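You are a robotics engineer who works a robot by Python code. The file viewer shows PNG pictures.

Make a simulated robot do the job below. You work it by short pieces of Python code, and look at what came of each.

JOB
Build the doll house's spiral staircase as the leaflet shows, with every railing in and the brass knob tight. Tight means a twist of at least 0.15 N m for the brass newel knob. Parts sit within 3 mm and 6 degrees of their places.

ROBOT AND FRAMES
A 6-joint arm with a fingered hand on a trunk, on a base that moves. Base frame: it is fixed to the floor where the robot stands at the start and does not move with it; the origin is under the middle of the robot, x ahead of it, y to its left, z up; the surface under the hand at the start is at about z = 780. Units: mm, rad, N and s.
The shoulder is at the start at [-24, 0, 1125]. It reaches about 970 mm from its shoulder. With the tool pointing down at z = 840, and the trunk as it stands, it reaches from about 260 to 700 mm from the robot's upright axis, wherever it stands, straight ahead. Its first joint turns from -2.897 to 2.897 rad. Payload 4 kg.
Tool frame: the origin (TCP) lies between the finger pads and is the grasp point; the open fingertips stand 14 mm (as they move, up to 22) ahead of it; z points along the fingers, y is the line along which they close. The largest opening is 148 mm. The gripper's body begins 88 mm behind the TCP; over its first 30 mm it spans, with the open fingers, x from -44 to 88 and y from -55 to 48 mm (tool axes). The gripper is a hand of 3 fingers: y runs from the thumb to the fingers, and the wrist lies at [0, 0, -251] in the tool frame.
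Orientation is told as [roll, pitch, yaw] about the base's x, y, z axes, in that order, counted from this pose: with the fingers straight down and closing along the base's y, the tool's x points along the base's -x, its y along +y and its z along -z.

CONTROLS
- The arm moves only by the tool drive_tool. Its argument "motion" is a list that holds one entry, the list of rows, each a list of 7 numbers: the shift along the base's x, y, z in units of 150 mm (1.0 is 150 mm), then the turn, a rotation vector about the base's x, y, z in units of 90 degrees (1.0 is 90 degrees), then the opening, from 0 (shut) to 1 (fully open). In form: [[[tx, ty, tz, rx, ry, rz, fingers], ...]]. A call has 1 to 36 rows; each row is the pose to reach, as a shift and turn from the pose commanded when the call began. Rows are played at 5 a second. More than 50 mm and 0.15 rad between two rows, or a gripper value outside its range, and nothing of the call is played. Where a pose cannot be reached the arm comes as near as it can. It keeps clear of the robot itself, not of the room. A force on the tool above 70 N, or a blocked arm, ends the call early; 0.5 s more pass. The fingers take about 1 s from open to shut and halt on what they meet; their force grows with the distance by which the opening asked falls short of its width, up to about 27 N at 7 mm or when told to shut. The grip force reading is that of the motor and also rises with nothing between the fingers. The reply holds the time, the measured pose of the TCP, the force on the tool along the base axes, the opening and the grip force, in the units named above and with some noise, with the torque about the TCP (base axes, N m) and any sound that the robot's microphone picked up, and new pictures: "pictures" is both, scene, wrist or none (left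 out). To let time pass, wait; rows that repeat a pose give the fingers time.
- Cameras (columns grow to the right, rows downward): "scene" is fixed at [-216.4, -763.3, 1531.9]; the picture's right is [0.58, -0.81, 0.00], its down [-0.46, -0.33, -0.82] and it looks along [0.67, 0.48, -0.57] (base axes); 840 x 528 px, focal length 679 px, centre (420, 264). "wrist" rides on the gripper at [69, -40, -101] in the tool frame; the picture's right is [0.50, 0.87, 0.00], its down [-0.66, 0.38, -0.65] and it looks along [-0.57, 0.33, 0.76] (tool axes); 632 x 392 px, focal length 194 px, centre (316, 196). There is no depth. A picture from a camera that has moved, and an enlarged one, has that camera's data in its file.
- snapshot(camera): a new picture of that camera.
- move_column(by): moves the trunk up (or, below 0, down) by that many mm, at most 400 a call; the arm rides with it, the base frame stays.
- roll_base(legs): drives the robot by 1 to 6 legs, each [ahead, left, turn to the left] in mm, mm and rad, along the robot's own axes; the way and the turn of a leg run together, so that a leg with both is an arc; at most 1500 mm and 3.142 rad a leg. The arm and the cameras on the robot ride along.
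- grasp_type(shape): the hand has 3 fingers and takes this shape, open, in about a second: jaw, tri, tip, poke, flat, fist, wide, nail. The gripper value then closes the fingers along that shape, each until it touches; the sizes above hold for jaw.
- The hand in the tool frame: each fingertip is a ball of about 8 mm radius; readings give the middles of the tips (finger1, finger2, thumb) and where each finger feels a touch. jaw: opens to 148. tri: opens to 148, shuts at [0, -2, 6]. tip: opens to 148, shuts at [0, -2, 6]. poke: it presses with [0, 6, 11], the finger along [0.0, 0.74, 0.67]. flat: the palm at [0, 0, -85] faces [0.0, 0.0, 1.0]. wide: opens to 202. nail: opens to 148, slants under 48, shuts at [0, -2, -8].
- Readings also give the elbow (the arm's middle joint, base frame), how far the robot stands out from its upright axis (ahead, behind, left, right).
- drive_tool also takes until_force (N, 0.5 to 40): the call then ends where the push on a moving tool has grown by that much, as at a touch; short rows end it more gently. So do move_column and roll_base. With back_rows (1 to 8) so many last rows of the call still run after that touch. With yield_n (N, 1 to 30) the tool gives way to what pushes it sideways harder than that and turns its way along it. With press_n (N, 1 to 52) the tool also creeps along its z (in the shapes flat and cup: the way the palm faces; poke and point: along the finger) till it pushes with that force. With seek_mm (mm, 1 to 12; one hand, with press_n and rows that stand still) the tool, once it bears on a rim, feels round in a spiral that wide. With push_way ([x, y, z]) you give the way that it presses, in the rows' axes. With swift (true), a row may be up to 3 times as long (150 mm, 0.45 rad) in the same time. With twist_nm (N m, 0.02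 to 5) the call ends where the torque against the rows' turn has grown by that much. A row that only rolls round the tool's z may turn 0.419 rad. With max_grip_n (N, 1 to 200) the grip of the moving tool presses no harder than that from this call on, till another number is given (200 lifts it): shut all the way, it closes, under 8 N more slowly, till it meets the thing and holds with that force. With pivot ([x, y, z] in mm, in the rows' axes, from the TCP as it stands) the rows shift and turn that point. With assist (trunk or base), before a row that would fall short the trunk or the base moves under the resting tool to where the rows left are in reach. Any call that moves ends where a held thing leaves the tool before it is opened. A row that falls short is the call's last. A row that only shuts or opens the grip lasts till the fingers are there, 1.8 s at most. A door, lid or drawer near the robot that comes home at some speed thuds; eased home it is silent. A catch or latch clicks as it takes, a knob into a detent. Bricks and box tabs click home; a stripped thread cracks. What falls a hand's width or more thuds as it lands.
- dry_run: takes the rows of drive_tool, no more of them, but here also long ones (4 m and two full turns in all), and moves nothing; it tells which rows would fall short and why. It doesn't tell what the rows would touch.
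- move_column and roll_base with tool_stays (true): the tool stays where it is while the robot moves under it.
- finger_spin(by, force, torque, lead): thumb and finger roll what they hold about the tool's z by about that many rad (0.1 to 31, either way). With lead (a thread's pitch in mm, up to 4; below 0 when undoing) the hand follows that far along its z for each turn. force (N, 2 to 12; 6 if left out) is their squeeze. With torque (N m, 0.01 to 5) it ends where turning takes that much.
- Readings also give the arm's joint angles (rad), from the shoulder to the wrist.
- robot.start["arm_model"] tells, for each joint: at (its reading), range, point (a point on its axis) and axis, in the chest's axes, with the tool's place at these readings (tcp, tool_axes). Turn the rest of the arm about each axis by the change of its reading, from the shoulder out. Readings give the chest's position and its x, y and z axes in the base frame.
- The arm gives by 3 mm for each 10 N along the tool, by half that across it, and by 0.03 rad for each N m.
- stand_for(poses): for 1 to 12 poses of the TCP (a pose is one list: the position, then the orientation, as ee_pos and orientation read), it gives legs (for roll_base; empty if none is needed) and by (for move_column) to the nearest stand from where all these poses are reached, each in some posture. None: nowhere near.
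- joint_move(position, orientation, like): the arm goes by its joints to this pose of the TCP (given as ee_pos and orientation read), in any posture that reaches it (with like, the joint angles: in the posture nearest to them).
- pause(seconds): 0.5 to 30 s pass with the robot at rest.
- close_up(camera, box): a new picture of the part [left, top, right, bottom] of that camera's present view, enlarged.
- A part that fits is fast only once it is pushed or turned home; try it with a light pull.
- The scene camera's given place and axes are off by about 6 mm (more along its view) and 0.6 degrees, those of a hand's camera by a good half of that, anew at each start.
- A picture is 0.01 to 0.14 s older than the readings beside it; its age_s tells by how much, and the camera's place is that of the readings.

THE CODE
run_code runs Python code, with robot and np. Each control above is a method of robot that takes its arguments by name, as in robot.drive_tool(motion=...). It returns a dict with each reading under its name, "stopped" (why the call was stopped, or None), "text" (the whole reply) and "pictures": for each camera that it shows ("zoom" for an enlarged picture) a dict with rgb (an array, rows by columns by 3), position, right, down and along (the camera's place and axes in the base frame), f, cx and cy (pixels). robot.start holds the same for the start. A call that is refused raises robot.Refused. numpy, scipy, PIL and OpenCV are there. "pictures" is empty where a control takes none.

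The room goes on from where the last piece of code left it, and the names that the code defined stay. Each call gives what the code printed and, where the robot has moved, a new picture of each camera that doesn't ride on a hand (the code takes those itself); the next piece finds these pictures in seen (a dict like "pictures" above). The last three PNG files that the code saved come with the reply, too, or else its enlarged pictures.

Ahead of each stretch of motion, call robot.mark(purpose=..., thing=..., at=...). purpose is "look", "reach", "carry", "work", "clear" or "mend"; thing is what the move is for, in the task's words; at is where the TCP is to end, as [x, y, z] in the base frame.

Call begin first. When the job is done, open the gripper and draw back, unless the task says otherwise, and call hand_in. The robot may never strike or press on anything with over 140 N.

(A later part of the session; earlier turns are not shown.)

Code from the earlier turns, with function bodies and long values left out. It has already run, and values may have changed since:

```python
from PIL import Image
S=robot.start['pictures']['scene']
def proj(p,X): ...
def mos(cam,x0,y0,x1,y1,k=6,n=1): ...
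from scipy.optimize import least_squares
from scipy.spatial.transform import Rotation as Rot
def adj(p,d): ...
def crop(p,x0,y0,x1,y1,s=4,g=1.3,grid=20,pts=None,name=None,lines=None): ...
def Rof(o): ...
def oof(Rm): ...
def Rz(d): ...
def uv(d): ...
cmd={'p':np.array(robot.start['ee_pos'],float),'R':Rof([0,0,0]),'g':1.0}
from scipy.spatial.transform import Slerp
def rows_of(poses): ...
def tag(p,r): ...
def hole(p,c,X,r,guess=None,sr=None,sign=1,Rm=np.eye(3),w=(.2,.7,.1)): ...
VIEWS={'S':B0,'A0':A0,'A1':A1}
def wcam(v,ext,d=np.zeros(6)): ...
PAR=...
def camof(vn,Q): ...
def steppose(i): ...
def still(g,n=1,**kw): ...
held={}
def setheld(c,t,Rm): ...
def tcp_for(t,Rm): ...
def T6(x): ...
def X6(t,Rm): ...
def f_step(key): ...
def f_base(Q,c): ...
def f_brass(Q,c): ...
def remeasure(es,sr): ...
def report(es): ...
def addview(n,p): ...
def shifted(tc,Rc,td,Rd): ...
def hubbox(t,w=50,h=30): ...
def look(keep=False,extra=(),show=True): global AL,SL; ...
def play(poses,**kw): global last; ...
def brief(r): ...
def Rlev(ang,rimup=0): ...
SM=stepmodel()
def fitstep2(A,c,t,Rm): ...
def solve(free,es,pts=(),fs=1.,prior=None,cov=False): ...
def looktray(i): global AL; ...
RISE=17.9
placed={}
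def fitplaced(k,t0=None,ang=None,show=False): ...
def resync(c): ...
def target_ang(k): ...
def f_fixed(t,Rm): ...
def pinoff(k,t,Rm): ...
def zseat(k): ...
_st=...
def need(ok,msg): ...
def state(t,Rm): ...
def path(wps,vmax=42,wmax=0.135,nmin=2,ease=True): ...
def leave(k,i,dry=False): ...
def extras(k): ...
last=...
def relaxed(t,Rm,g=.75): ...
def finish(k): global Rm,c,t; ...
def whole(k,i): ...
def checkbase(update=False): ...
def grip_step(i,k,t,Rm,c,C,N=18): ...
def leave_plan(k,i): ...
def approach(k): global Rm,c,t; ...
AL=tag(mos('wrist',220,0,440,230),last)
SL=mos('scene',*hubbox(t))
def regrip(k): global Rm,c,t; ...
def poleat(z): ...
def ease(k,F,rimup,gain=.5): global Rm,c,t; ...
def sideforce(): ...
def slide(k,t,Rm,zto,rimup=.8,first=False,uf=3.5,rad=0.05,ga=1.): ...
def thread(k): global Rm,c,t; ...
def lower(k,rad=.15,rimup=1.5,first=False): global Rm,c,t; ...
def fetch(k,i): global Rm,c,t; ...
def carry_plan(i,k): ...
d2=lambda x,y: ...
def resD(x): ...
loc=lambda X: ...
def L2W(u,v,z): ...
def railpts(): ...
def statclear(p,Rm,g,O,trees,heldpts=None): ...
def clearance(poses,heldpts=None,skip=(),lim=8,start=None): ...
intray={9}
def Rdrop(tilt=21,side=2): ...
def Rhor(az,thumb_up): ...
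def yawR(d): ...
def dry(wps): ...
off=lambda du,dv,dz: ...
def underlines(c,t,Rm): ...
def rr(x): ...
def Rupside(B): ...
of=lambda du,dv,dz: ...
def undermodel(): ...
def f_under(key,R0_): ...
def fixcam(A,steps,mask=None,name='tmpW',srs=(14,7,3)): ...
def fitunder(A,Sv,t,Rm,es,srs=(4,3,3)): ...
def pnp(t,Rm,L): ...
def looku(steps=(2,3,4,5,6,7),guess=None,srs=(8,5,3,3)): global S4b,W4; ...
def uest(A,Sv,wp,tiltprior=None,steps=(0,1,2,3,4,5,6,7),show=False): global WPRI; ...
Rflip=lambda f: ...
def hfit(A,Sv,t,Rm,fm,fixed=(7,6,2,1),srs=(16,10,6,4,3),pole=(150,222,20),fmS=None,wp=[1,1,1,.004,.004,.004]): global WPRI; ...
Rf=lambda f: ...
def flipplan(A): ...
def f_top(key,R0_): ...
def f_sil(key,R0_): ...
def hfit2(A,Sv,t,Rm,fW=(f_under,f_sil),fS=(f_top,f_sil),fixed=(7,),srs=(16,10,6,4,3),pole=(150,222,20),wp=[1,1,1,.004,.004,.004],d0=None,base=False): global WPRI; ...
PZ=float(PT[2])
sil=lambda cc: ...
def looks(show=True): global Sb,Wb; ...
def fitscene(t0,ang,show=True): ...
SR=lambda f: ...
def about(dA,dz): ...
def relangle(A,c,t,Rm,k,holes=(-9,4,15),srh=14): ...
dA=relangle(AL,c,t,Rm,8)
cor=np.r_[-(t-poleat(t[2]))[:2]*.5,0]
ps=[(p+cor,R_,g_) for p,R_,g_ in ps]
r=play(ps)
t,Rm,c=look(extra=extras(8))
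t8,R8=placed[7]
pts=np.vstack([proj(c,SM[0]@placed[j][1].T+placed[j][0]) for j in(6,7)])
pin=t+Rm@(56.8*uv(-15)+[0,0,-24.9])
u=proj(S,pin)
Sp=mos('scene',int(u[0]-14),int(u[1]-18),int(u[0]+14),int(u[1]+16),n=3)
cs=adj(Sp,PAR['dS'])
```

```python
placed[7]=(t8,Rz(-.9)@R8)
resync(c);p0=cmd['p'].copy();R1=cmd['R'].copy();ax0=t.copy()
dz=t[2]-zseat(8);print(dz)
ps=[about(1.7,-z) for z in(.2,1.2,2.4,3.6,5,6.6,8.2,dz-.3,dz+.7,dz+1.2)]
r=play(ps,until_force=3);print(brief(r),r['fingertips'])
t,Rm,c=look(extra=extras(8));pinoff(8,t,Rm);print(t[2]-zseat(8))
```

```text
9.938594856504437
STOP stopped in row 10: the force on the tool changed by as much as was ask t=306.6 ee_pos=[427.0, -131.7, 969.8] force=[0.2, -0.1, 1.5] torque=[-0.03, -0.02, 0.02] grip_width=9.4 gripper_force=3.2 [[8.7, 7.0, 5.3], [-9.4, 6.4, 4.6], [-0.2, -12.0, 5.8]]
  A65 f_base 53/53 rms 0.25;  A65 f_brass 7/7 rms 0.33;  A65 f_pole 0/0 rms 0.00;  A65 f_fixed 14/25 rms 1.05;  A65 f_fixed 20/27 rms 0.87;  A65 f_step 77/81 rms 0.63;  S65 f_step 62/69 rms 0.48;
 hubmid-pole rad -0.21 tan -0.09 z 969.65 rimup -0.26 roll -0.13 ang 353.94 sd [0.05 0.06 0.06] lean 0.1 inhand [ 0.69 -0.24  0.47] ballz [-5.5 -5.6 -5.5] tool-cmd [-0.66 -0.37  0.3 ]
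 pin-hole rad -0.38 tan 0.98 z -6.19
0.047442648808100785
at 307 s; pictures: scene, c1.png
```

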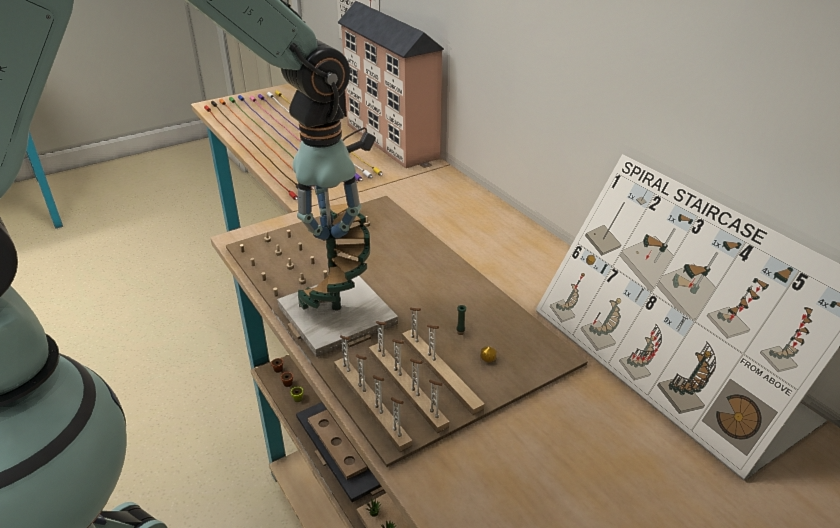

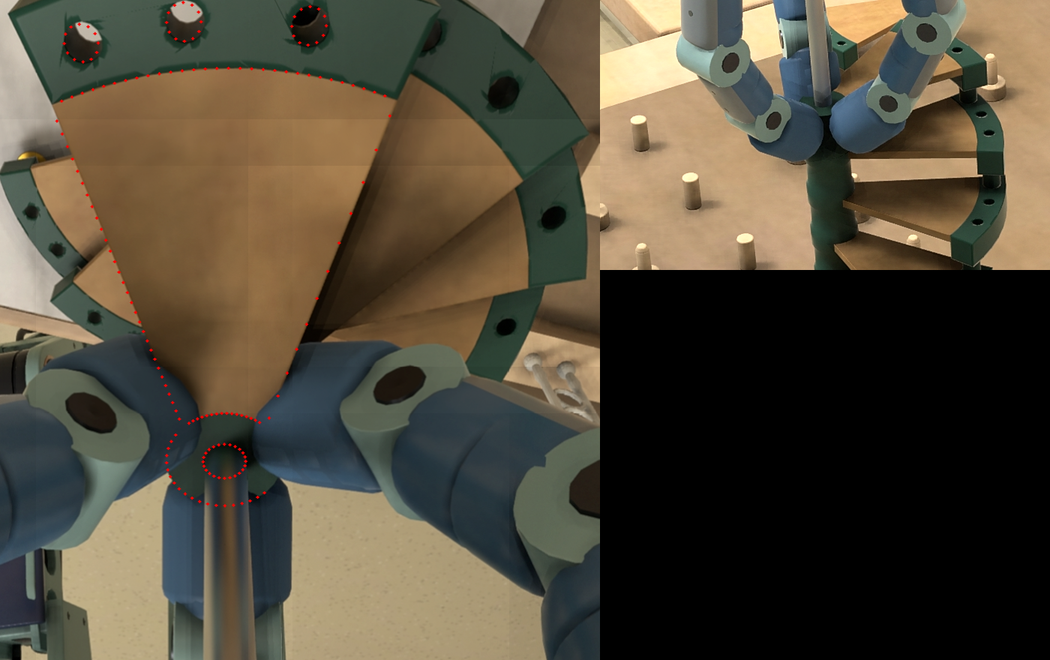

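```python
placed[8]=(poleat(t[2]),Rlev(353.6,-1.));placed[7]=(t8,Rz(-.3)@R8)
resync(c);p0=cmd['p'].copy();R1=cmd['R'].copy();psi0=np.degrees(oof(R1)[2]);psi0=psi0-360 if psi0>60 else psi0;print(psi0)
h,an=steppose(9);psi1=an-210;g=34/148
Y=lambda f:yawR(psi0+(psi1-psi0)*f)
first=[(p0,R1,24/148),(p0+[0,0,3],R1,g)]
sv=dict(cmd);cmd.update(p=first[-1][0].copy(),g=g)
wps=[(poleat(995),Y(.03),g),(poleat(1050),Y(.16),g),(poleat(1075)+[12,8,0],Y(.27),g),(np.array([520,-65,1065.]),Y(.45),g),(np.array([660,30,940.]),Y(.8),g),(h+[0,0,40],Y(.98),g),(h+[0,0,11],Y(1),g)]
ps=path(wps,vmax=42,wmax=.14);print(len(ps),clearance(ps,lim=12));cmd.update(sv)
ps=first+ps+[ps[-1]];need(robot.dry_run(motion=[rows_of(ps)])['text'].startswith('every row'),'reach')
robot.mark(purpose='clear',thing='step 9',at=list(map(float,poleat(1060))))
r=play(first);print(brief(r))
robot.mark(purpose='reach',thing='step 10',at=list(map(float,h)))
r=play(ps[2:]);print(brief(r))
t,Rm,c,C=looktray(9);print(c['tp']-t)
placed[8]=fitscene(poleat(zseat(8)),353.6);fitplaced(7);
```

```text
-216.91552213101747
24 {('step9', 'tip'): (6.3, 0), ('tray9', 'tip'): (5.9, 23)}
Traceback (most recent call last):
  File "code126", line 10, in <module>
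    ps=first+ps+[ps[-1]];need(robot.dry_run(motion=[rows_of(ps)])['text'].startswith('every row'),'reach')
                         ~~~~^^^^^^^^^^^^^^^^^^^^^^^^^^^^^^^^^^^^^^^^^^^^^^^^^^^^^^^^^^^^^^^^^^^^^^^^^^^^^
  File "code37", line 4, in need
    if not ok: raise Halt(msg)
               ^^^^^^^^^^^^^^^
Halt: reach
at 307 s; pictures: scene
```

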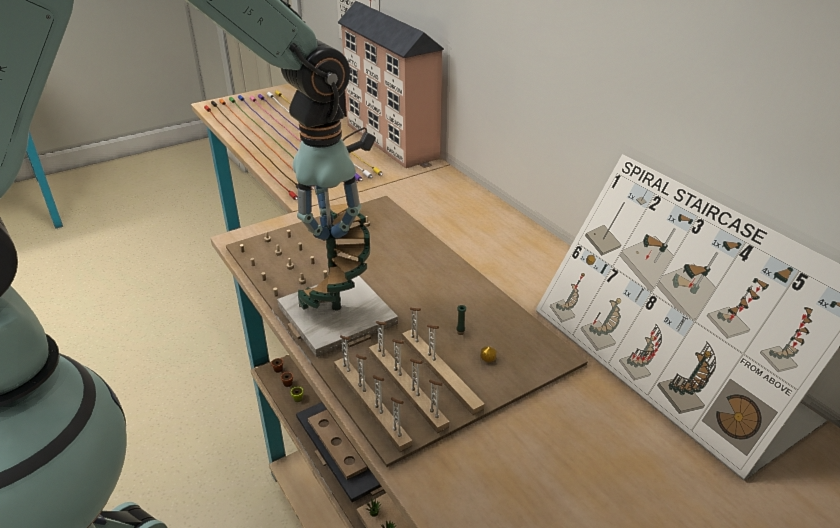

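```python
print(robot.dry_run(motion=[rows_of(ps)])['text'])
for lean in(0,3,6,9):
    Rl=Rot.from_rotvec(uv(5-90)*np.radians(lean)).as_matrix()@Y(1);print(lean,Rl[:,2].round(2),end=' ')
    dry([(poleat(1075),Y(.3)),(np.array([660,30,940.]),Rot.from_rotvec(uv(5-90)*np.radians(lean)).as_matrix()@Y(.8)),(h+[0,0,40],Rl),(h,Rl)])
print(robot.stand_for(poses=[list(map(float,np.r_[h,oof(Y(1))])),list(map(float,np.r_[h+[0,0,40],oof(Y(1))])),list(map(float,np.r_[poleat(1070),oof(yawR(-186))])),list(map(float,np.r_[poleat(985),oof(yawR(-186))]))]))
```

```text
would fall short: row 23, 24, 25, 26, 27 (row 23: the arm is stretched; short by 17.0 mm and 0.087 rad; no clear posture reaches the last pose from here; it does with the base 100.0 mm ahead and 0.0 to the left; it does with the tool turned by [-0.035, -0.262, 0.0] rad about the base axes; with assist the robot looks for a place from which the rows are in reach)
fingertips at the last pose, as now bent (base frame): [[704.0, 72.0, 821.0], [715.0, 57.0, 821.0], [695.0, 53.0, 820.0]]
0 [ 0.  0. -1.] 6 would fall short: row 5, 6 (row 5: the arm is stretched; short by 15.0 mm and 0.07 rad; no clear posture reaches the last pose from here; it does with the base 100.0 mm ahead and 0.0 to the left; it does with the tool turned by [-0.035, -0.262, 0.0] rad about the base axes; with assist the robot looks for a place from which the rows are in reach)

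3 [ 0.05  0.   -1.  ] 6 every row is in reach

6 [ 0.1   0.01 -0.99] 6 every row is in reach

9 [ 0.16  0.01 -0.99] 6 every row is in reach

{'stopped': None, 'text': 'legs: [[150.0, 150.0, 0.0]]\nby: 0.0', 'legs': [[150.0, 150.0, 0.0]], 'by': 0.0, 'pictures': {}}
at 307 s; pictures: scene
```

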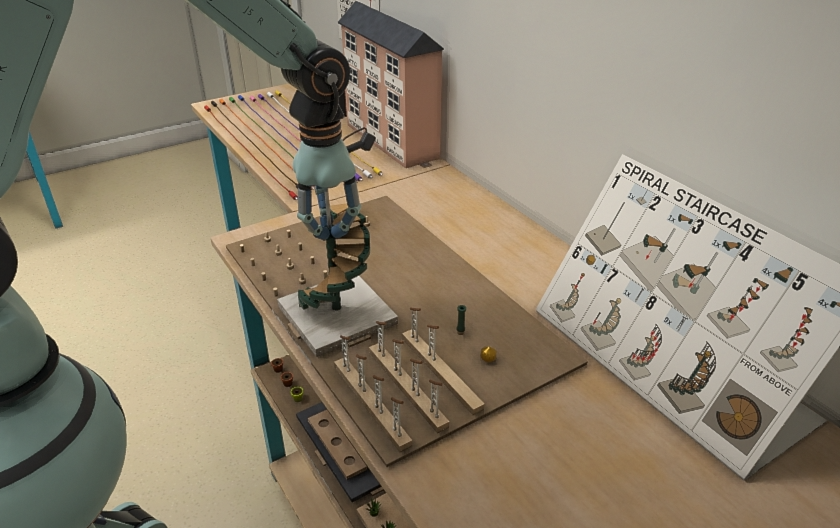

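```python
Ln=lambda a:Rot.from_rotvec(uv(5-90)*np.radians(a)).as_matrix()
sv=dict(cmd);cmd.update(p=first[-1][0].copy(),g=g)
Rg=Ln(5)@Y(1);pg=h+[0,0,-5.8]-6*Rg[:,2]
wps=[(poleat(995),Y(.03),g),(poleat(1050),Y(.16),g),(poleat(1075)+[12,8,0],Y(.27),g),(np.array([520,-65,1065.]),Ln(1.5)@Y(.45),g),(np.array([655,28,940.]),Ln(5)@Y(.8),g),(pg+[0,0,40],Ln(5)@Y(.98),g),(pg+[0,0,10],Rg,g)]
ps=path(wps,vmax=42,wmax=.14);print(len(ps),clearance(ps,lim=12));cmd.update(sv)
ps=first+ps+[ps[-1]];need(robot.dry_run(motion=[rows_of(ps)])['text'].startswith('every row'),'reach')
robot.mark(purpose='clear',thing='step 9',at=list(map(float,poleat(1060))))
r=play(first);print(brief(r))
robot.mark(purpose='reach',thing='step 10',at=list(map(float,pg)))
r=play(ps[2:]);print(brief(r),r['joint angles'])
t,Rm,c,C=looktray(9);print(c['tp']-t,pg-h)
placed[8]=fitscene(poleat(zseat(8)),353.6);fitplaced(7);
```

```text
24 {('step9', 'tip'): (6.3, 0), ('tray9', 'tip'): (5.0, 23)}
t=307.9 ee_pos=[427.7, -132.3, 973.0] force=[0.2, 0.0, 0.8] torque=[0.01, 0.0, -0.02] grip_width=34.4 gripper_force=0.0
t=313.0 ee_pos=[702.6, 60.5, 824.4] force=[-0.1, -0.3, 0.0] torque=[-0.02, -0.02, 0.0] grip_width=34.5 gripper_force=0.1 [-0.082, 1.23, 0.0, 0.583, -0.007, 1.114, -0.578]
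 tray 9 {'n': 89, 'tot': 90} centre in step frame [0.56 1.76 3.41] ballz [3.3 5.1 1.8] tilt [  0.27  -0.13 158.37] inhand [0.55 1.57 9.51]
[-1.66832472 -1.52030289  9.38406645] [-0.52094453 -0.04557674  0.17716819]
  tmpS f_step 146/149 rms 0.25;
 z 969.57 ang 352.81 rimup -1.18 roll 0.28 [ 0.08 -0.09]
  tmpS f_step 76/82 rms 0.36;
 placed 8: h 142.62 (17.83) ang 322.72 (nom 323.25) rimup -0.52 roll 0.00 [ 0.03 -0.04]
at 313 s; pictures: scene, c1.png, c2.png
```

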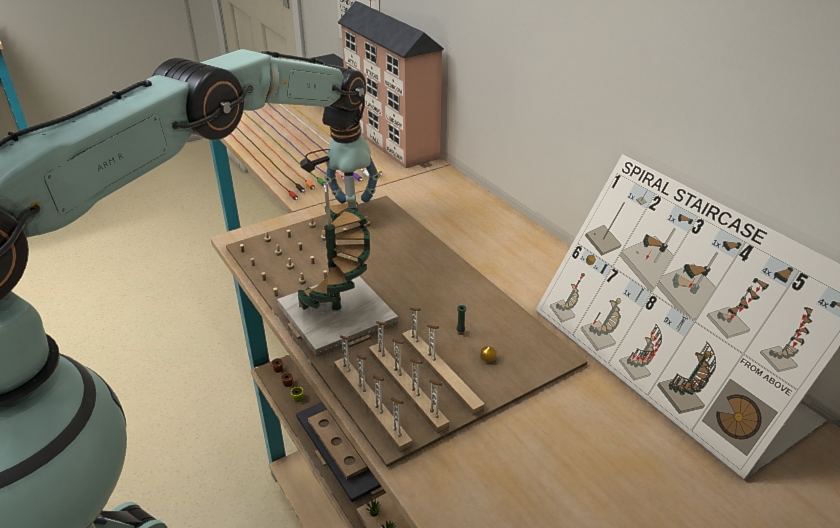

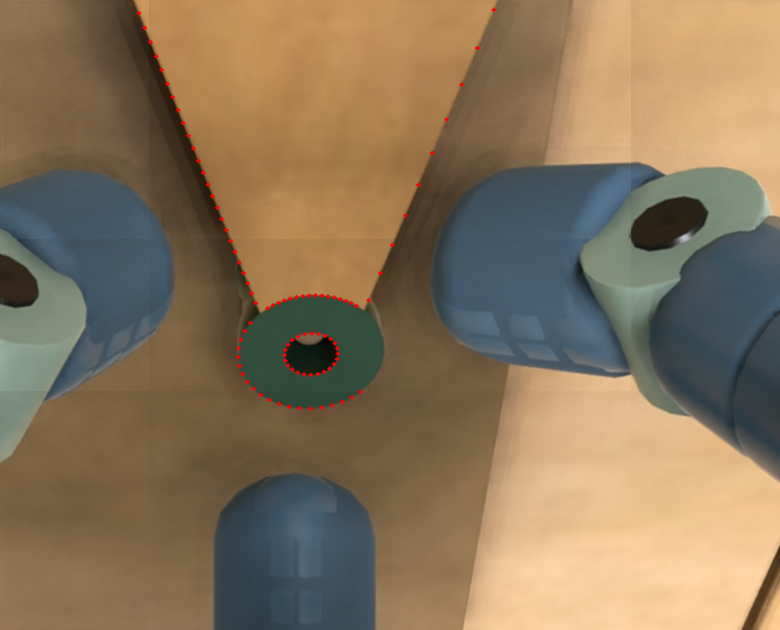

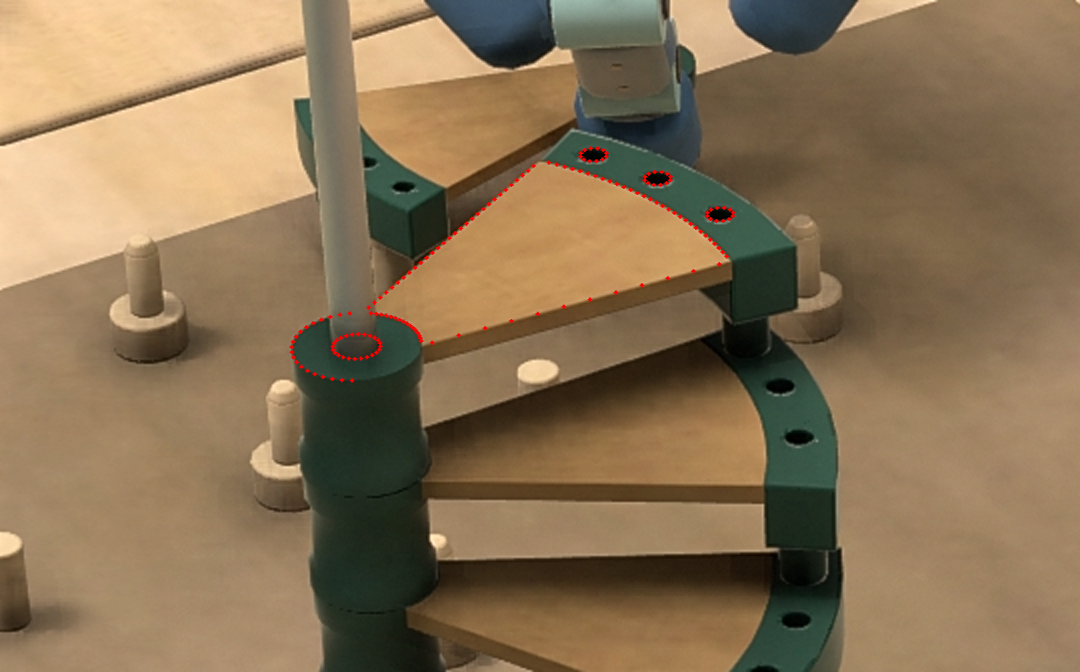

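```python
placed[7]=(poleat(951.6),Rlev(322.8,-1.05))
resync(c);p0=cmd['p'].copy();pg=t+[0,0,-6.1]-6*Rg[:,2]
ps=[(p0+(pg-p0)*np.array(f),Rg,g_/148) for f,g_ in(((.7,.7,.35),33),((1,1,.8),30),((1,1,1),28),((1,1,1),28))]
r=play(ps);print(brief(r),r.get('touch'))
r=still(0,1,max_grip_n=5);print(brief(r),r['fingertips'],r.get('touch'))
def looktray2(i):
    global AL
    AL=tag(mos('wrist',250,60,400,225),last);c=wcam(AL,PAR['ext']);h,an=steppose(i);t,Rm,info=fitstep2(AL,c,h,Rz(an));setheld(c,t,Rm)
    print(' tray',i,info,'tips in step frame',((np.array(last['fingertips'])-held['t'])@held['R']).round(1).tolist(),'tilt',np.degrees(X6(t,Rm)[3:]).round(2),'inhand',held['t'].round(2))
    crop(AL,0,0,900,990,s=1,g=1.5,grid=0,pts=proj(c,SM[0]@Rm.T+t),name='c1.png');return t,Rm,c
t,Rm,c=looktray2(9)
```

```text
t=314.3 ee_pos=[704.9, 62.0, 815.7] force=[-0.5, -0.4, -0.1] torque=[0.02, -0.02, 0.01] grip_width=29.6 gripper_force=0.1 None
t=315.4 ee_pos=[704.9, 62.0, 815.7] force=[0.7, 0.0, -1.0] mean force=[0.1, 0.37, -0.07] torque=[0.02, 0.01, 0.01] grip_width=11.9 gripper_force=4.6 [[12.3, 7.0, 6.6], [-11.6, 7.0, 6.5], [-0.2, -14.4, 5.6]] [[7.5, 4.1, 6.2], [-6.8, 4.3, 5.0], [1.7, -7.9, 5.6]]
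 tray 9 {'n': 112, 'tot': 143} tips in step frame [[7.1, -11.6, -5.4], [-13.6, 0.3, -4.1], [7.0, 13.2, -5.2]] tilt [  0.12  -0.17 158.32] inhand [0.12 0.81 1.42]
at 315 s; pictures: scene, c1.png
```

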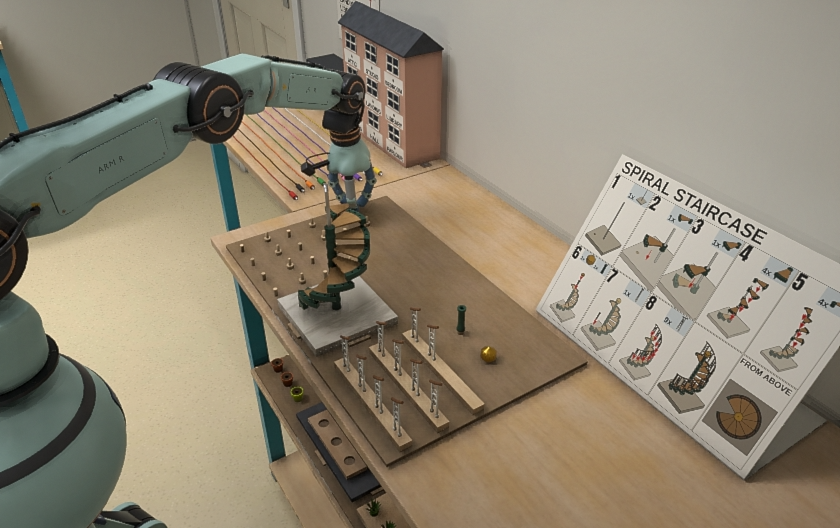

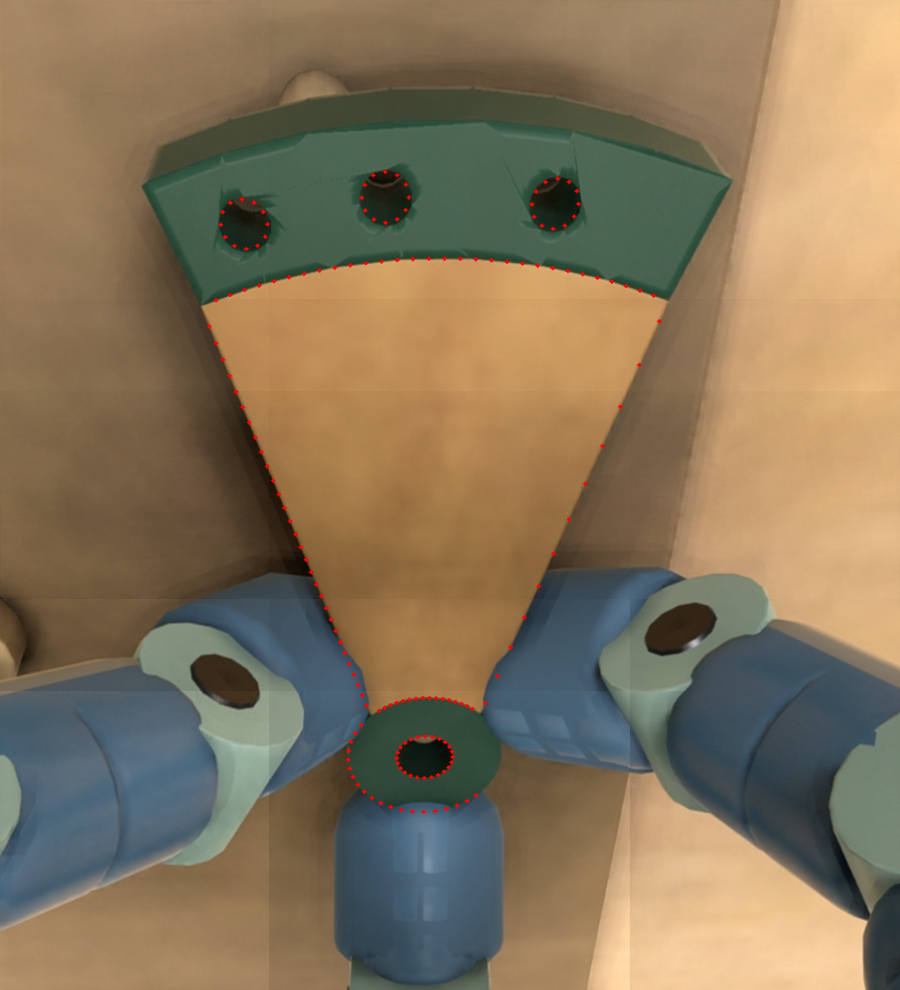

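```python
resync(c);held['g']=12/148;intray.discard(9);h0=dict(held)
p0=cmd['p'].copy();R1=cmd['R'].copy();A=target_ang(9);print(A)
robot.mark(purpose='carry',thing='step 10',at=list(map(float,poleat(zseat(9)))))
r=play([(p0+[0,0,z],R1,0) for z in(1.5,4,8,13,19,24)]);print(brief(r),r['fingertips'],r.get('touch'))
def inhand():
    global AL
    AL=tag(mos('wrist',250,60,400,225),last);c=wcam(AL,PAR['ext']);t,Rm,info=fitstep2(AL,c,c['tp']+c['tR']@held['t'],c['tR']@held['R']);o=dict(held);setheld(c,t,Rm)
    print(info,'shift',(held['t']-o['t']).round(2),np.degrees(Rot.from_matrix(o['R'].T@held['R']).as_rotvec()).round(2),'rimup',np.degrees(Rm[2,0]).round(2),'roll',np.degrees(Rm[2,1]).round(2))
    crop(AL,0,0,900,990,s=1,g=1.5,grid=0,pts=proj(c,SM[0]@Rm.T+t),name='c1.png');return t,Rm,c
t,Rm,c=inhand()
```

```text
382.72000345948896
t=317.1 ee_pos=[705.0, 62.4, 840.6] force=[-0.8, 0.9, 0.3] torque=[0.02, -0.01, -0.01] grip_width=13.0 gripper_force=4.7 [[12.3, 7.0, 6.6], [-11.7, 6.0, 5.4], [-0.2, -14.4, 5.6]] [[7.1, 3.8, 5.9], [-7.1, 4.4, 5.1], [0.9, -8.3, 5.5]]
{'n': 115, 'tot': 129} shift [ 0.19 -0.11 -0.39] [-0.18  2.24  0.  ] rimup -2.36 roll -0.36
at 317 s; pictures: scene, c1.png
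```

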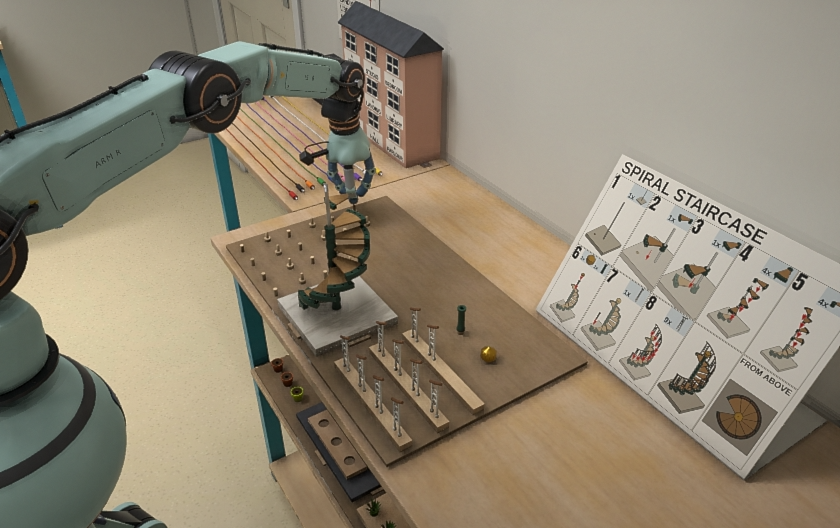

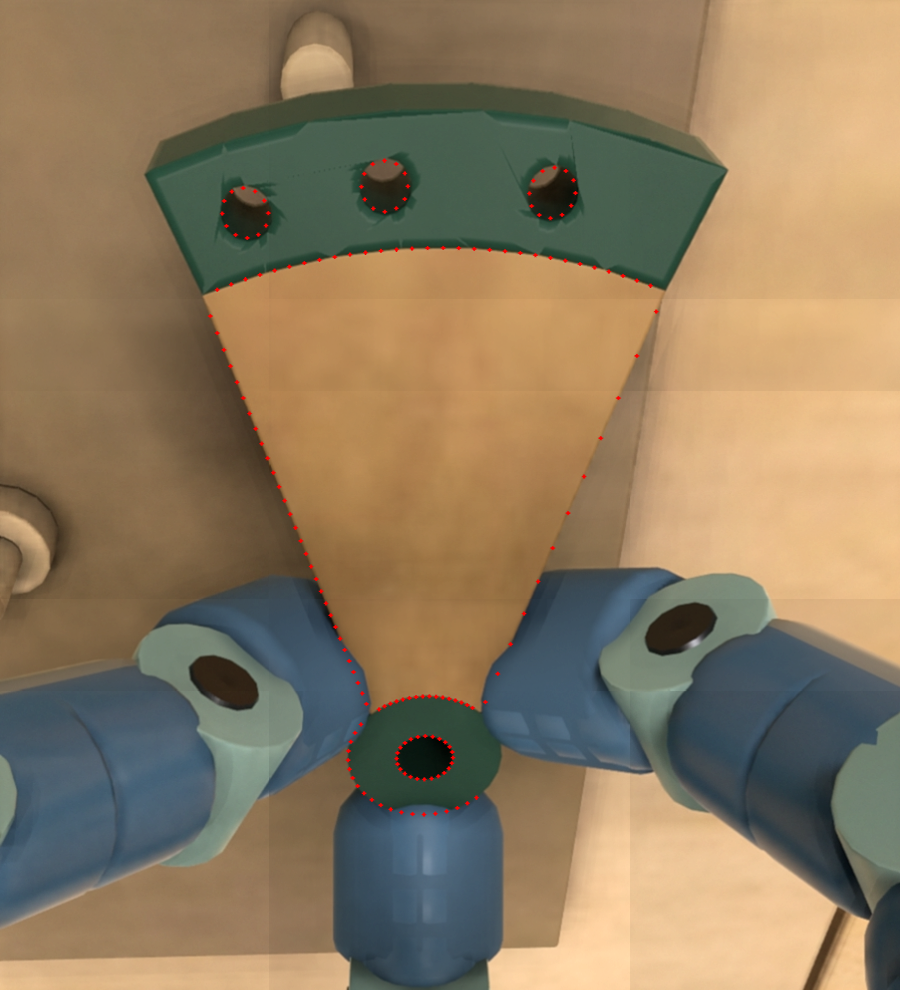

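```python
resync(c);A=22.75
pe,Re=tcp_for(poleat(PZ+RISE+4.5),Rlev(A,0));p0=cmd['p'].copy();R1=cmd['R'].copy();Sl=Slerp([0,1],Rot.from_matrix([R1,Re]));SR=lambda f:Sl(f).as_matrix()
print(np.degrees(Rot.from_matrix(Re@R1.T).as_rotvec()))
wps=[(p0+[-12,-6,30],SR(.06),0),(np.array([620,5,985.]),SR(.42),0),(np.array([500,-85,1075.]),SR(.8),0),(pe+[12,8,10],SR(.97),0),(pe,Re,0)]
ps=path(wps,vmax=34,wmax=.13);print(len(ps),clearance(ps,_st,lim=14));need(robot.dry_run(motion=[rows_of(ps)])['text'].startswith('every row'),'reach')
r=play(ps+[ps[-1]]*2);print(brief(r),r['fingertips'])
o=dict(held);t,Rm,c=look(extra=extras(9));print('shift',(held['t']-o['t']).round(2),np.degrees(Rot.from_matrix(o['R'].T@held['R']).as_rotvec()).round(2))
b=t-17.9*Rm[:,2];print(b-poleat(b[2]),b[2]-PZ)
```

```text
[   3.00766904    0.48546759 -135.5449973 ]
22 {('pole', 'held'): (7.0, 20), ('pole', 'tip'): (12.1, 21)}
t=322.0 ee_pos=[427.8, -134.4, 1067.7] force=[0.2, 0.9, 0.0] mean force=[-0.3, 0.2, 0.32] torque=[-0.02, -0.01, 0.04] grip_width=13.4 gripper_force=5.6 [[12.3, 7.0, 6.6], [-12.1, 6.5, 6.2], [0.5, -13.8, 5.1]]
  A66 f_base 59/59 rms 0.31;  A66 f_brass 4/4 rms 0.73;  A66 f_pole 1/6 rms 0.68;  A66 f_fixed 11/19 rms 0.75;  A66 f_fixed 33/52 rms 0.65;  A66 f_step 105/111 rms 0.50;  S66 f_step 91/101 rms 0.38;
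 hubmid-pole rad -0.71 tan -0.96 z 1066.59 rimup 1.32 roll 1.45 ang 22.94 sd [0.04 0.07 0.05] lean 2.9 inhand [0.28 1.3  0.94] ballz [-4.8 -3.6 -7. ] tool-cmd [-0.27 -0.86 -1.32]
shift [-0.03  0.61 -0.09] [ 1.41 -1.56  0.1 ]
[-0.18077222 -0.86611607  0.        ] 3.3120415137595955
at 322 s; pictures: scene, c1.png
```

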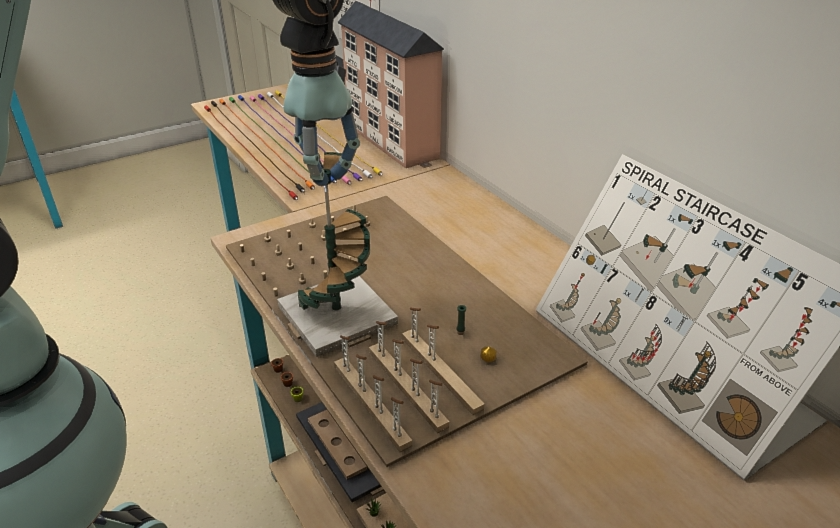

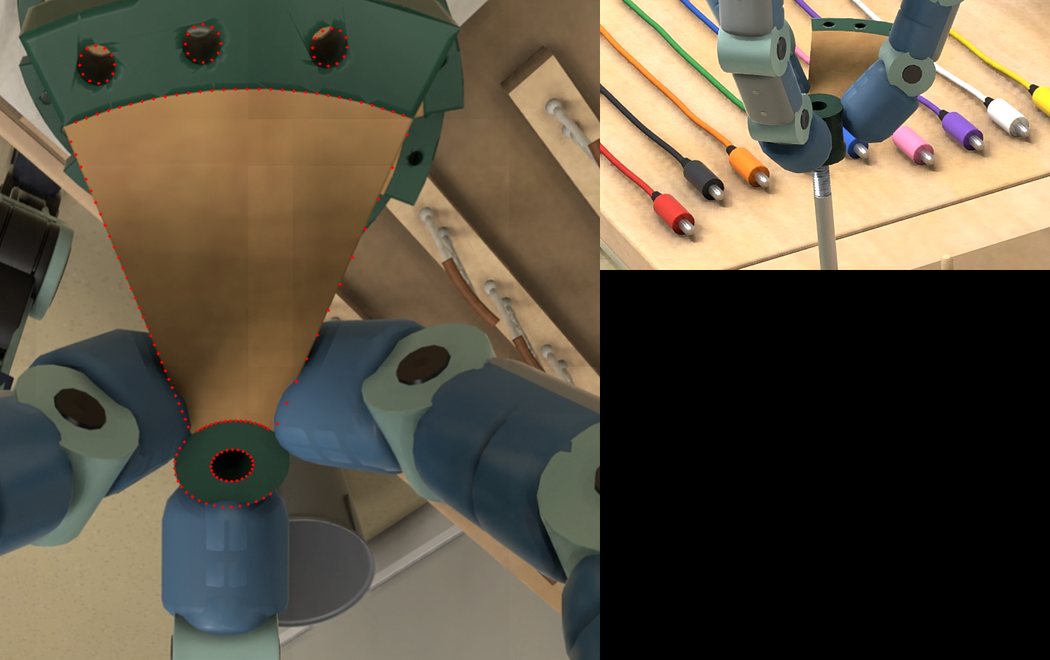

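```python
resync(c)
p2,R2=shifted(b,Rm,poleat(b[2]),Rlev(A,.2));dz=t[2]-(zseat(9)+10);print(zseat(9),dz)
drift=(poleat(zseat(9))-poleat(t[2]))*[1,1,0]
zs=[.3,1.5,2.8,4.5,7,10,13.5,17.5]+list(np.arange(22,dz-3,5))+[dz-1,dz,dz]
ps=[(p2+drift*z/dz+[0,0,-z],R2,0) for z in zs];print(len(ps))
r=play(ps,until_force=3);print(brief(r),r['fingertips'])
t,Rm,c=look(extra=extras(9));pinoff(9,t,Rm)
```

```text
987.4733412334316 69.111836974011
20
STOP stopped in row 19: the force on the tool changed by as much as was ask t=326.4 ee_pos=[428.1, -132.3, 1003.7] force=[0.2, -2.3, -1.0] torque=[0.03, 0.0, 0.0] grip_width=9.2 gripper_force=5.7 [[7.2, 5.1, 4.4], [-9.1, 5.6, 5.4], [-0.1, -9.0, 4.0]]
  A67 f_base 54/56 rms 0.32;  A67 f_brass 4/4 rms 0.56;  A67 f_pole 0/0 rms 0.00;  A67 f_fixed 16/22 rms 0.44;  A67 f_fixed 11/16 rms 0.36;  A67 f_step 12/16 rms 0.50;  S67 f_step 10/16 rms 0.82;
 hubmid-pole rad 0.30 tan 0.09 z 1003.62 rimup 0.18 roll -3.08 ang 23.09 sd [0.09 0.1  0.13] lean 4.8 inhand [-0.4   1.43  0.67] ballz [-6.1 -3.8 -6.2] tool-cmd [0.76 0.68 0.71]
 pin-hole rad 0.47 tan -0.24 z 11.21
at 327 s; pictures: scene, c1.png
```

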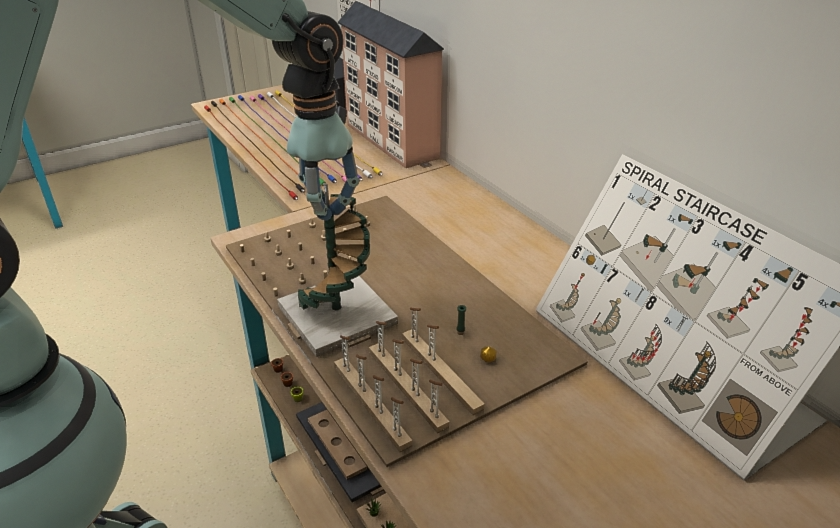

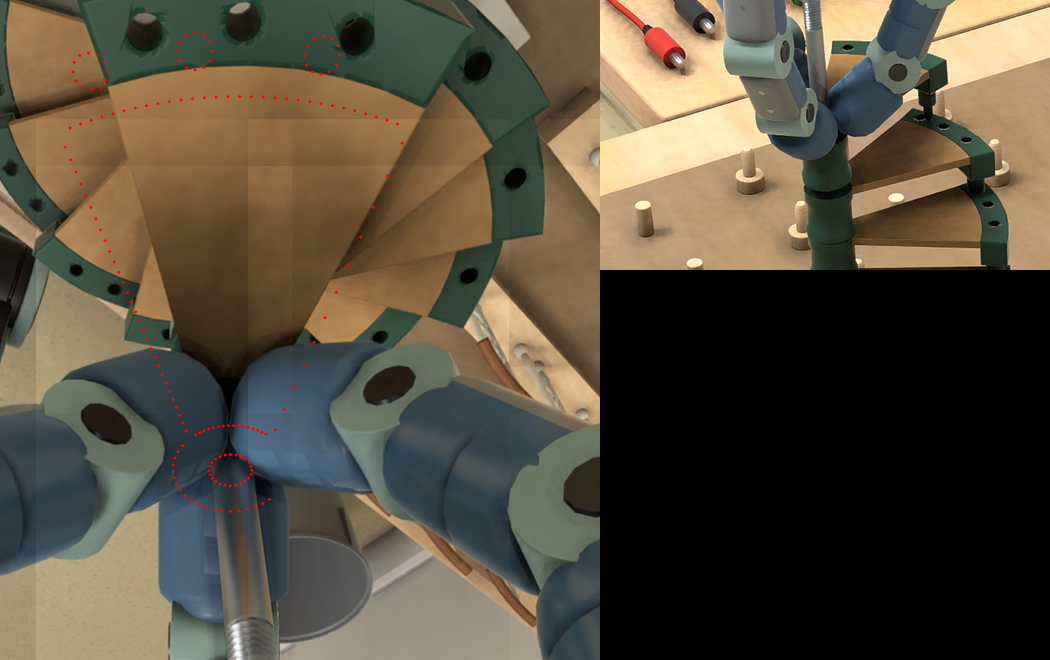

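```python
print(last['touch'])
c=wcam(AL,PAR['ext']);setheld(c,poleat(993),Rlev(17.5,-1))
t,Rm,c=look(extra=extras(9));pinoff(9,t,Rm)
pin=t+Rm@(56.8*uv(-15)+[0,0,-24.9]);u=proj(S,poleat(975));Sp=mos('scene',int(u[0]-15),int(u[1]-35),int(u[0]+45),int(u[1]+15),n=2);cs=adj(Sp,PAR['dS'])
crop(Sp,0,0,360,300,s=3,g=2,grid=50,pts=np.vstack([proj(cs,SM[0]@placed[8][1].T+placed[8][0]),proj(cs,pin[None]),proj(cs,SM[0]@Rm.T+t)]),name='c2.png');
```

```text
[[2.8, 1.9, 5.2], [-4.2, 2.0, 4.8], [1.8, -3.1, 6.4]]
  A68 f_base 44/57 rms 0.32;  A68 f_brass 2/6 rms 0.66;  A68 f_pole 0/0 rms 0.00;  A68 f_fixed 19/29 rms 0.71;  A68 f_fixed 6/16 rms 0.88;  A68 f_step 54/62 rms 0.58;  S68 f_step 15/24 rms 0.86;
 hubmid-pole rad 0.80 tan 2.56 z 995.17 rimup -0.33 roll 4.77 ang 16.06 sd [0.06 0.09 0.12] lean 4.7 inhand [-0.31 -0.61  7.97] ballz [ 4.1  3.6 -1.6] tool-cmd [ 0.97  0.56 -0.3 ]
 pin-hole rad -0.32 tan -2.57 z 0.30
at 327 s; pictures: c1.png, c2.png
```

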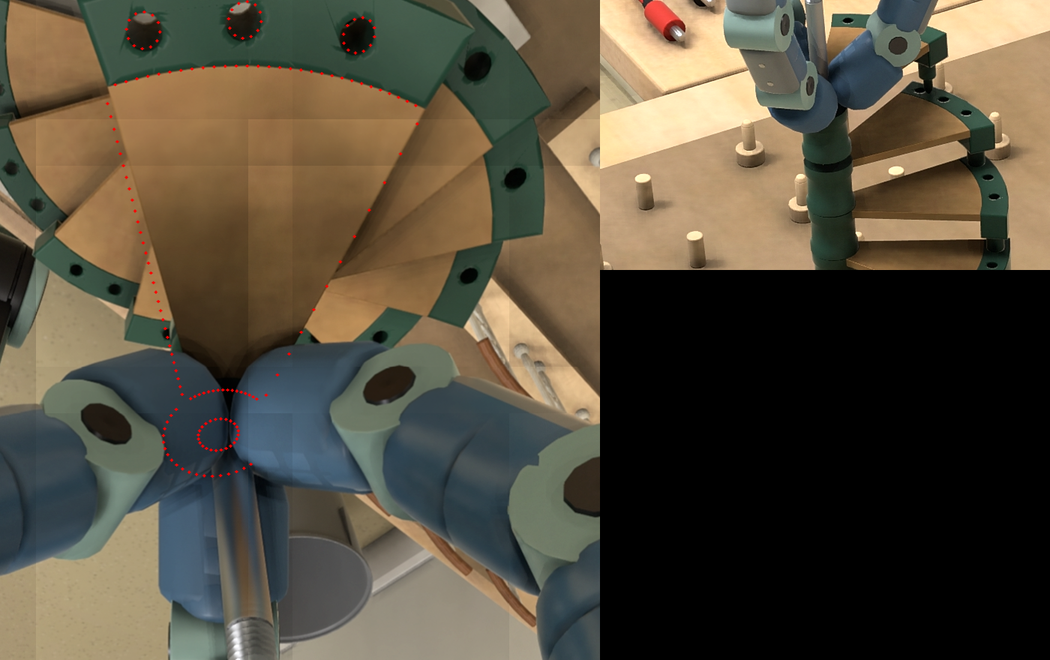

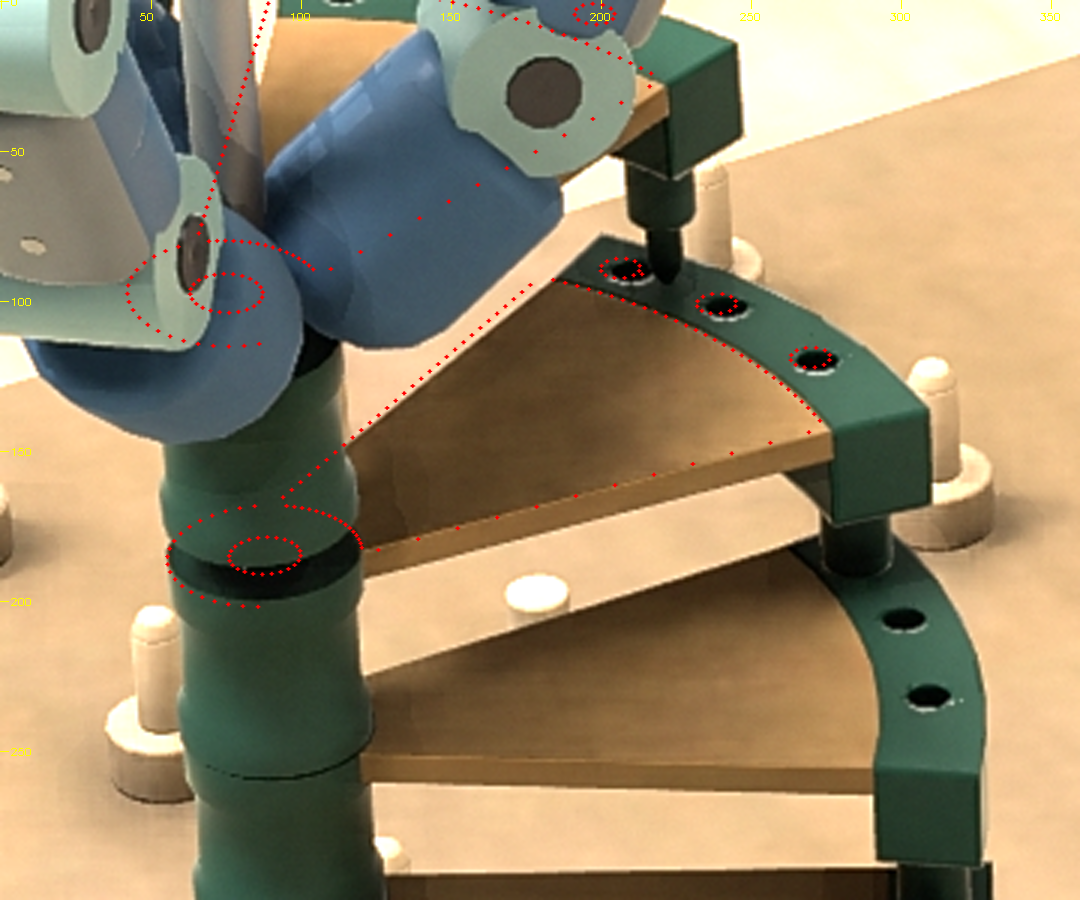

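```python
def fitonpole(A,Sv,z0,ang,k,ru0=0,show=True):
    addview('tmpW',A);mk=lambda v,f,mask=None:dict(v=v,f=f,mask=mask,sig=1.)
    es=[mk('tmpW',f_base),mk('tmpW',f_brass)]+[mk('tmpW',f_fixed(*placed[j])) for j in range(max(0,k-3),k)]
    for sr in(12,6,3): remeasure(es,sr);solve(['dtmpW'],es,fs=max(1,sr/4))
    addview('tmpS',Sv);t0=poleat(z0);PAR['tmpH']=X6(t0,Rlev(ang,ru0));es+=[mk('tmpW',f_step('tmpH')),mk('tmpS',f_step('tmpH'))]
    pr=lambda Q:np.r_[(Q['tmpH'][:2]-t0[:2])/.04,Q['tmpH'][3:5]/.01]
    for sr in(20,12,6,4,3): remeasure(es,sr);solve(['dtmpW','tmpH'],es,fs=max(1,sr/4),prior=pr)
    report(es);t,Rm=T6(PAR.pop('tmpH'));c=camof('tmpW',PAR);cs=camof('tmpS',PAR);del VIEWS['tmpS'],VIEWS['tmpW'],PAR['dtmpW'];setheld(c,t,Rm)
    print(f' z {t[2]:.2f} ({t[2]-zseat(k):.2f}) ang {np.degrees(X6(t,Rm)[5])%360:.2f} rimup {np.degrees(Rm[2,0]):.2f} roll {np.degrees(Rm[2,1]):.2f}',(t-t0)[:2].round(2),'tcp',(c['tp']-poleat(c['tp'][2]))[:2].round(2),c['tp'][2].round(2))
    if show:
        i1=crop(A,300,400,1100,1280,s=1,g=1.3,grid=0,pts=proj(c,SM[0]@Rm.T+t));i2=crop(Sv,0,0,600,360,s=1,g=1.7,grid=0,pts=proj(cs,SM[0]@Rm.T+t))
        im=np.zeros((880,1400,3),np.uint8);im[:,:800]=i1;im[:i2.shape[0],800:800+i2.shape[1]]=i2;Image.fromarray(im).save('c1.png')
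    return t,Rm,c
t,Rm,c=fitonpole(AL,SL,991.5,18,9,2);pinoff(9,t,Rm)
```

```text
tmpW f_base 56/59 rms 0.38;  tmpW f_brass 4/6 rms 0.63;  tmpW f_fixed 16/17 rms 0.59;  tmpW f_fixed 16/20 rms 0.47;  tmpW f_fixed 16/20 rms 0.71;  tmpW f_step 47/51 rms 0.55;  tmpS f_step 34/44 rms 0.58;
 z 992.82 (5.35) ang 17.89 rimup 0.50 roll -0.23 [-0.06  0.01] tcp [0.65 1.92] 1004.13
 pin-hole rad -0.09 tan -4.81 z -0.06
at 327 s; pictures: c1.png
```

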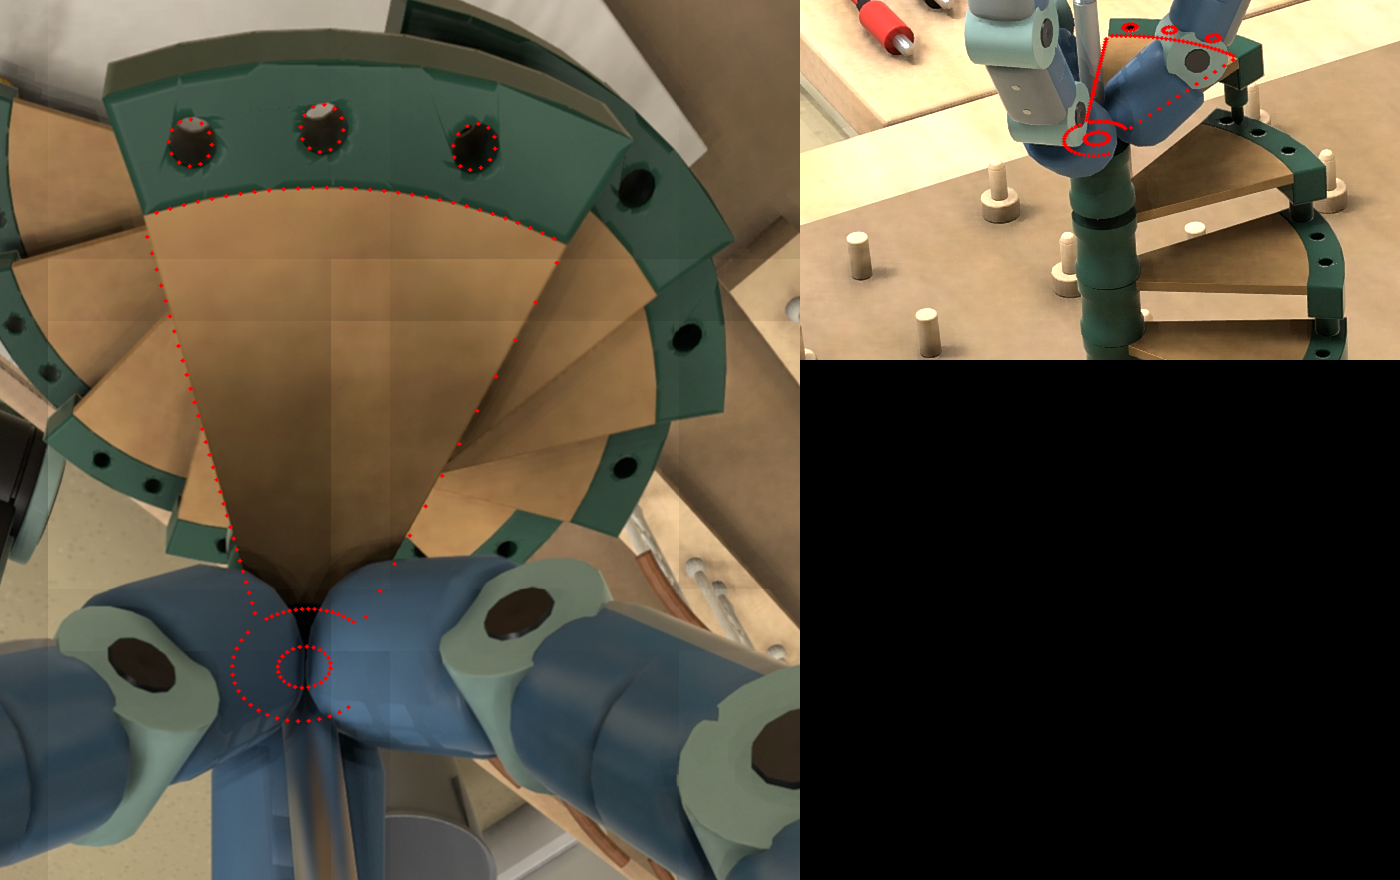

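```python
resync(c);p0=cmd['p'].copy();R1=cmd['R'].copy();Rt=yawR(18.5-210);pg=poleat(992.2);Sl=Slerp([0,1],Rot.from_matrix([R1,Rt]))
robot.mark(purpose='mend',thing='step 10',at=list(map(float,pg)))
ps=[(p0+(pg-p0)*np.array(f),Sl(fr).as_matrix(),g_/148) for f,fr,g_ in(((0,0,0),0,28),((.6,.6,.2),.5,31),((1,1,.6),1,31),((1,1,.92),1,31),((1,1,1),1,31),((1,1,1),1,31))]
r=play(ps);print(brief(r),r.get('touch'))
r=still(0,1,max_grip_n=4);print(brief(r),r['fingertips'],r.get('touch'))
def lookp(z,ang,k,ru=0):
    global AL,SL
    AL=tag(mos('wrist',220,0,440,230),last);SL=mos('scene',*hubbox(poleat(z)))
    return fitonpole(AL,SL,z,ang,k,ru)
t,Rm,c=lookp(992.3,18.5,9,.5);pinoff(9,t,Rm)
```

```text
t=328.8 ee_pos=[426.7, -133.6, 992.8] force=[-0.2, 0.0, 0.3] torque=[0.0, 0.0, 0.01] grip_width=31.5 gripper_force=0.1 None
t=330.1 ee_pos=[425.8, -132.9, 1000.7] force=[-1.6, 4.5, 20.2] mean force=[-0.6, 0.92, 5.38] torque=[0.11, 0.08, 0.0] grip_width=0.5 gripper_force=4.1 [[13.3, 7.7, 5.7], [-8.8, 5.2, 8.3], [0.2, -8.3, 7.3]] [None, None, [0.6, -2.7, 6.8]]
  tmpW f_base 57/59 rms 0.33;  tmpW f_brass 4/5 rms 0.74;  tmpW f_fixed 17/19 rms 0.89;  tmpW f_fixed 21/24 rms 0.67;  tmpW f_fixed 2/9 rms 0.41;  tmpW f_step 58/70 rms 0.57;  tmpS f_step 45/52 rms 0.63;
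 z 988.29 (0.82) ang 17.00 rimup 2.44 roll -0.79 [-0.06 -0.01] tcp [-1.26  2.12] 1000.92
 pin-hole rad 0.64 tan -5.81 z -2.55
at 330 s; pictures: scene, c1.png
```

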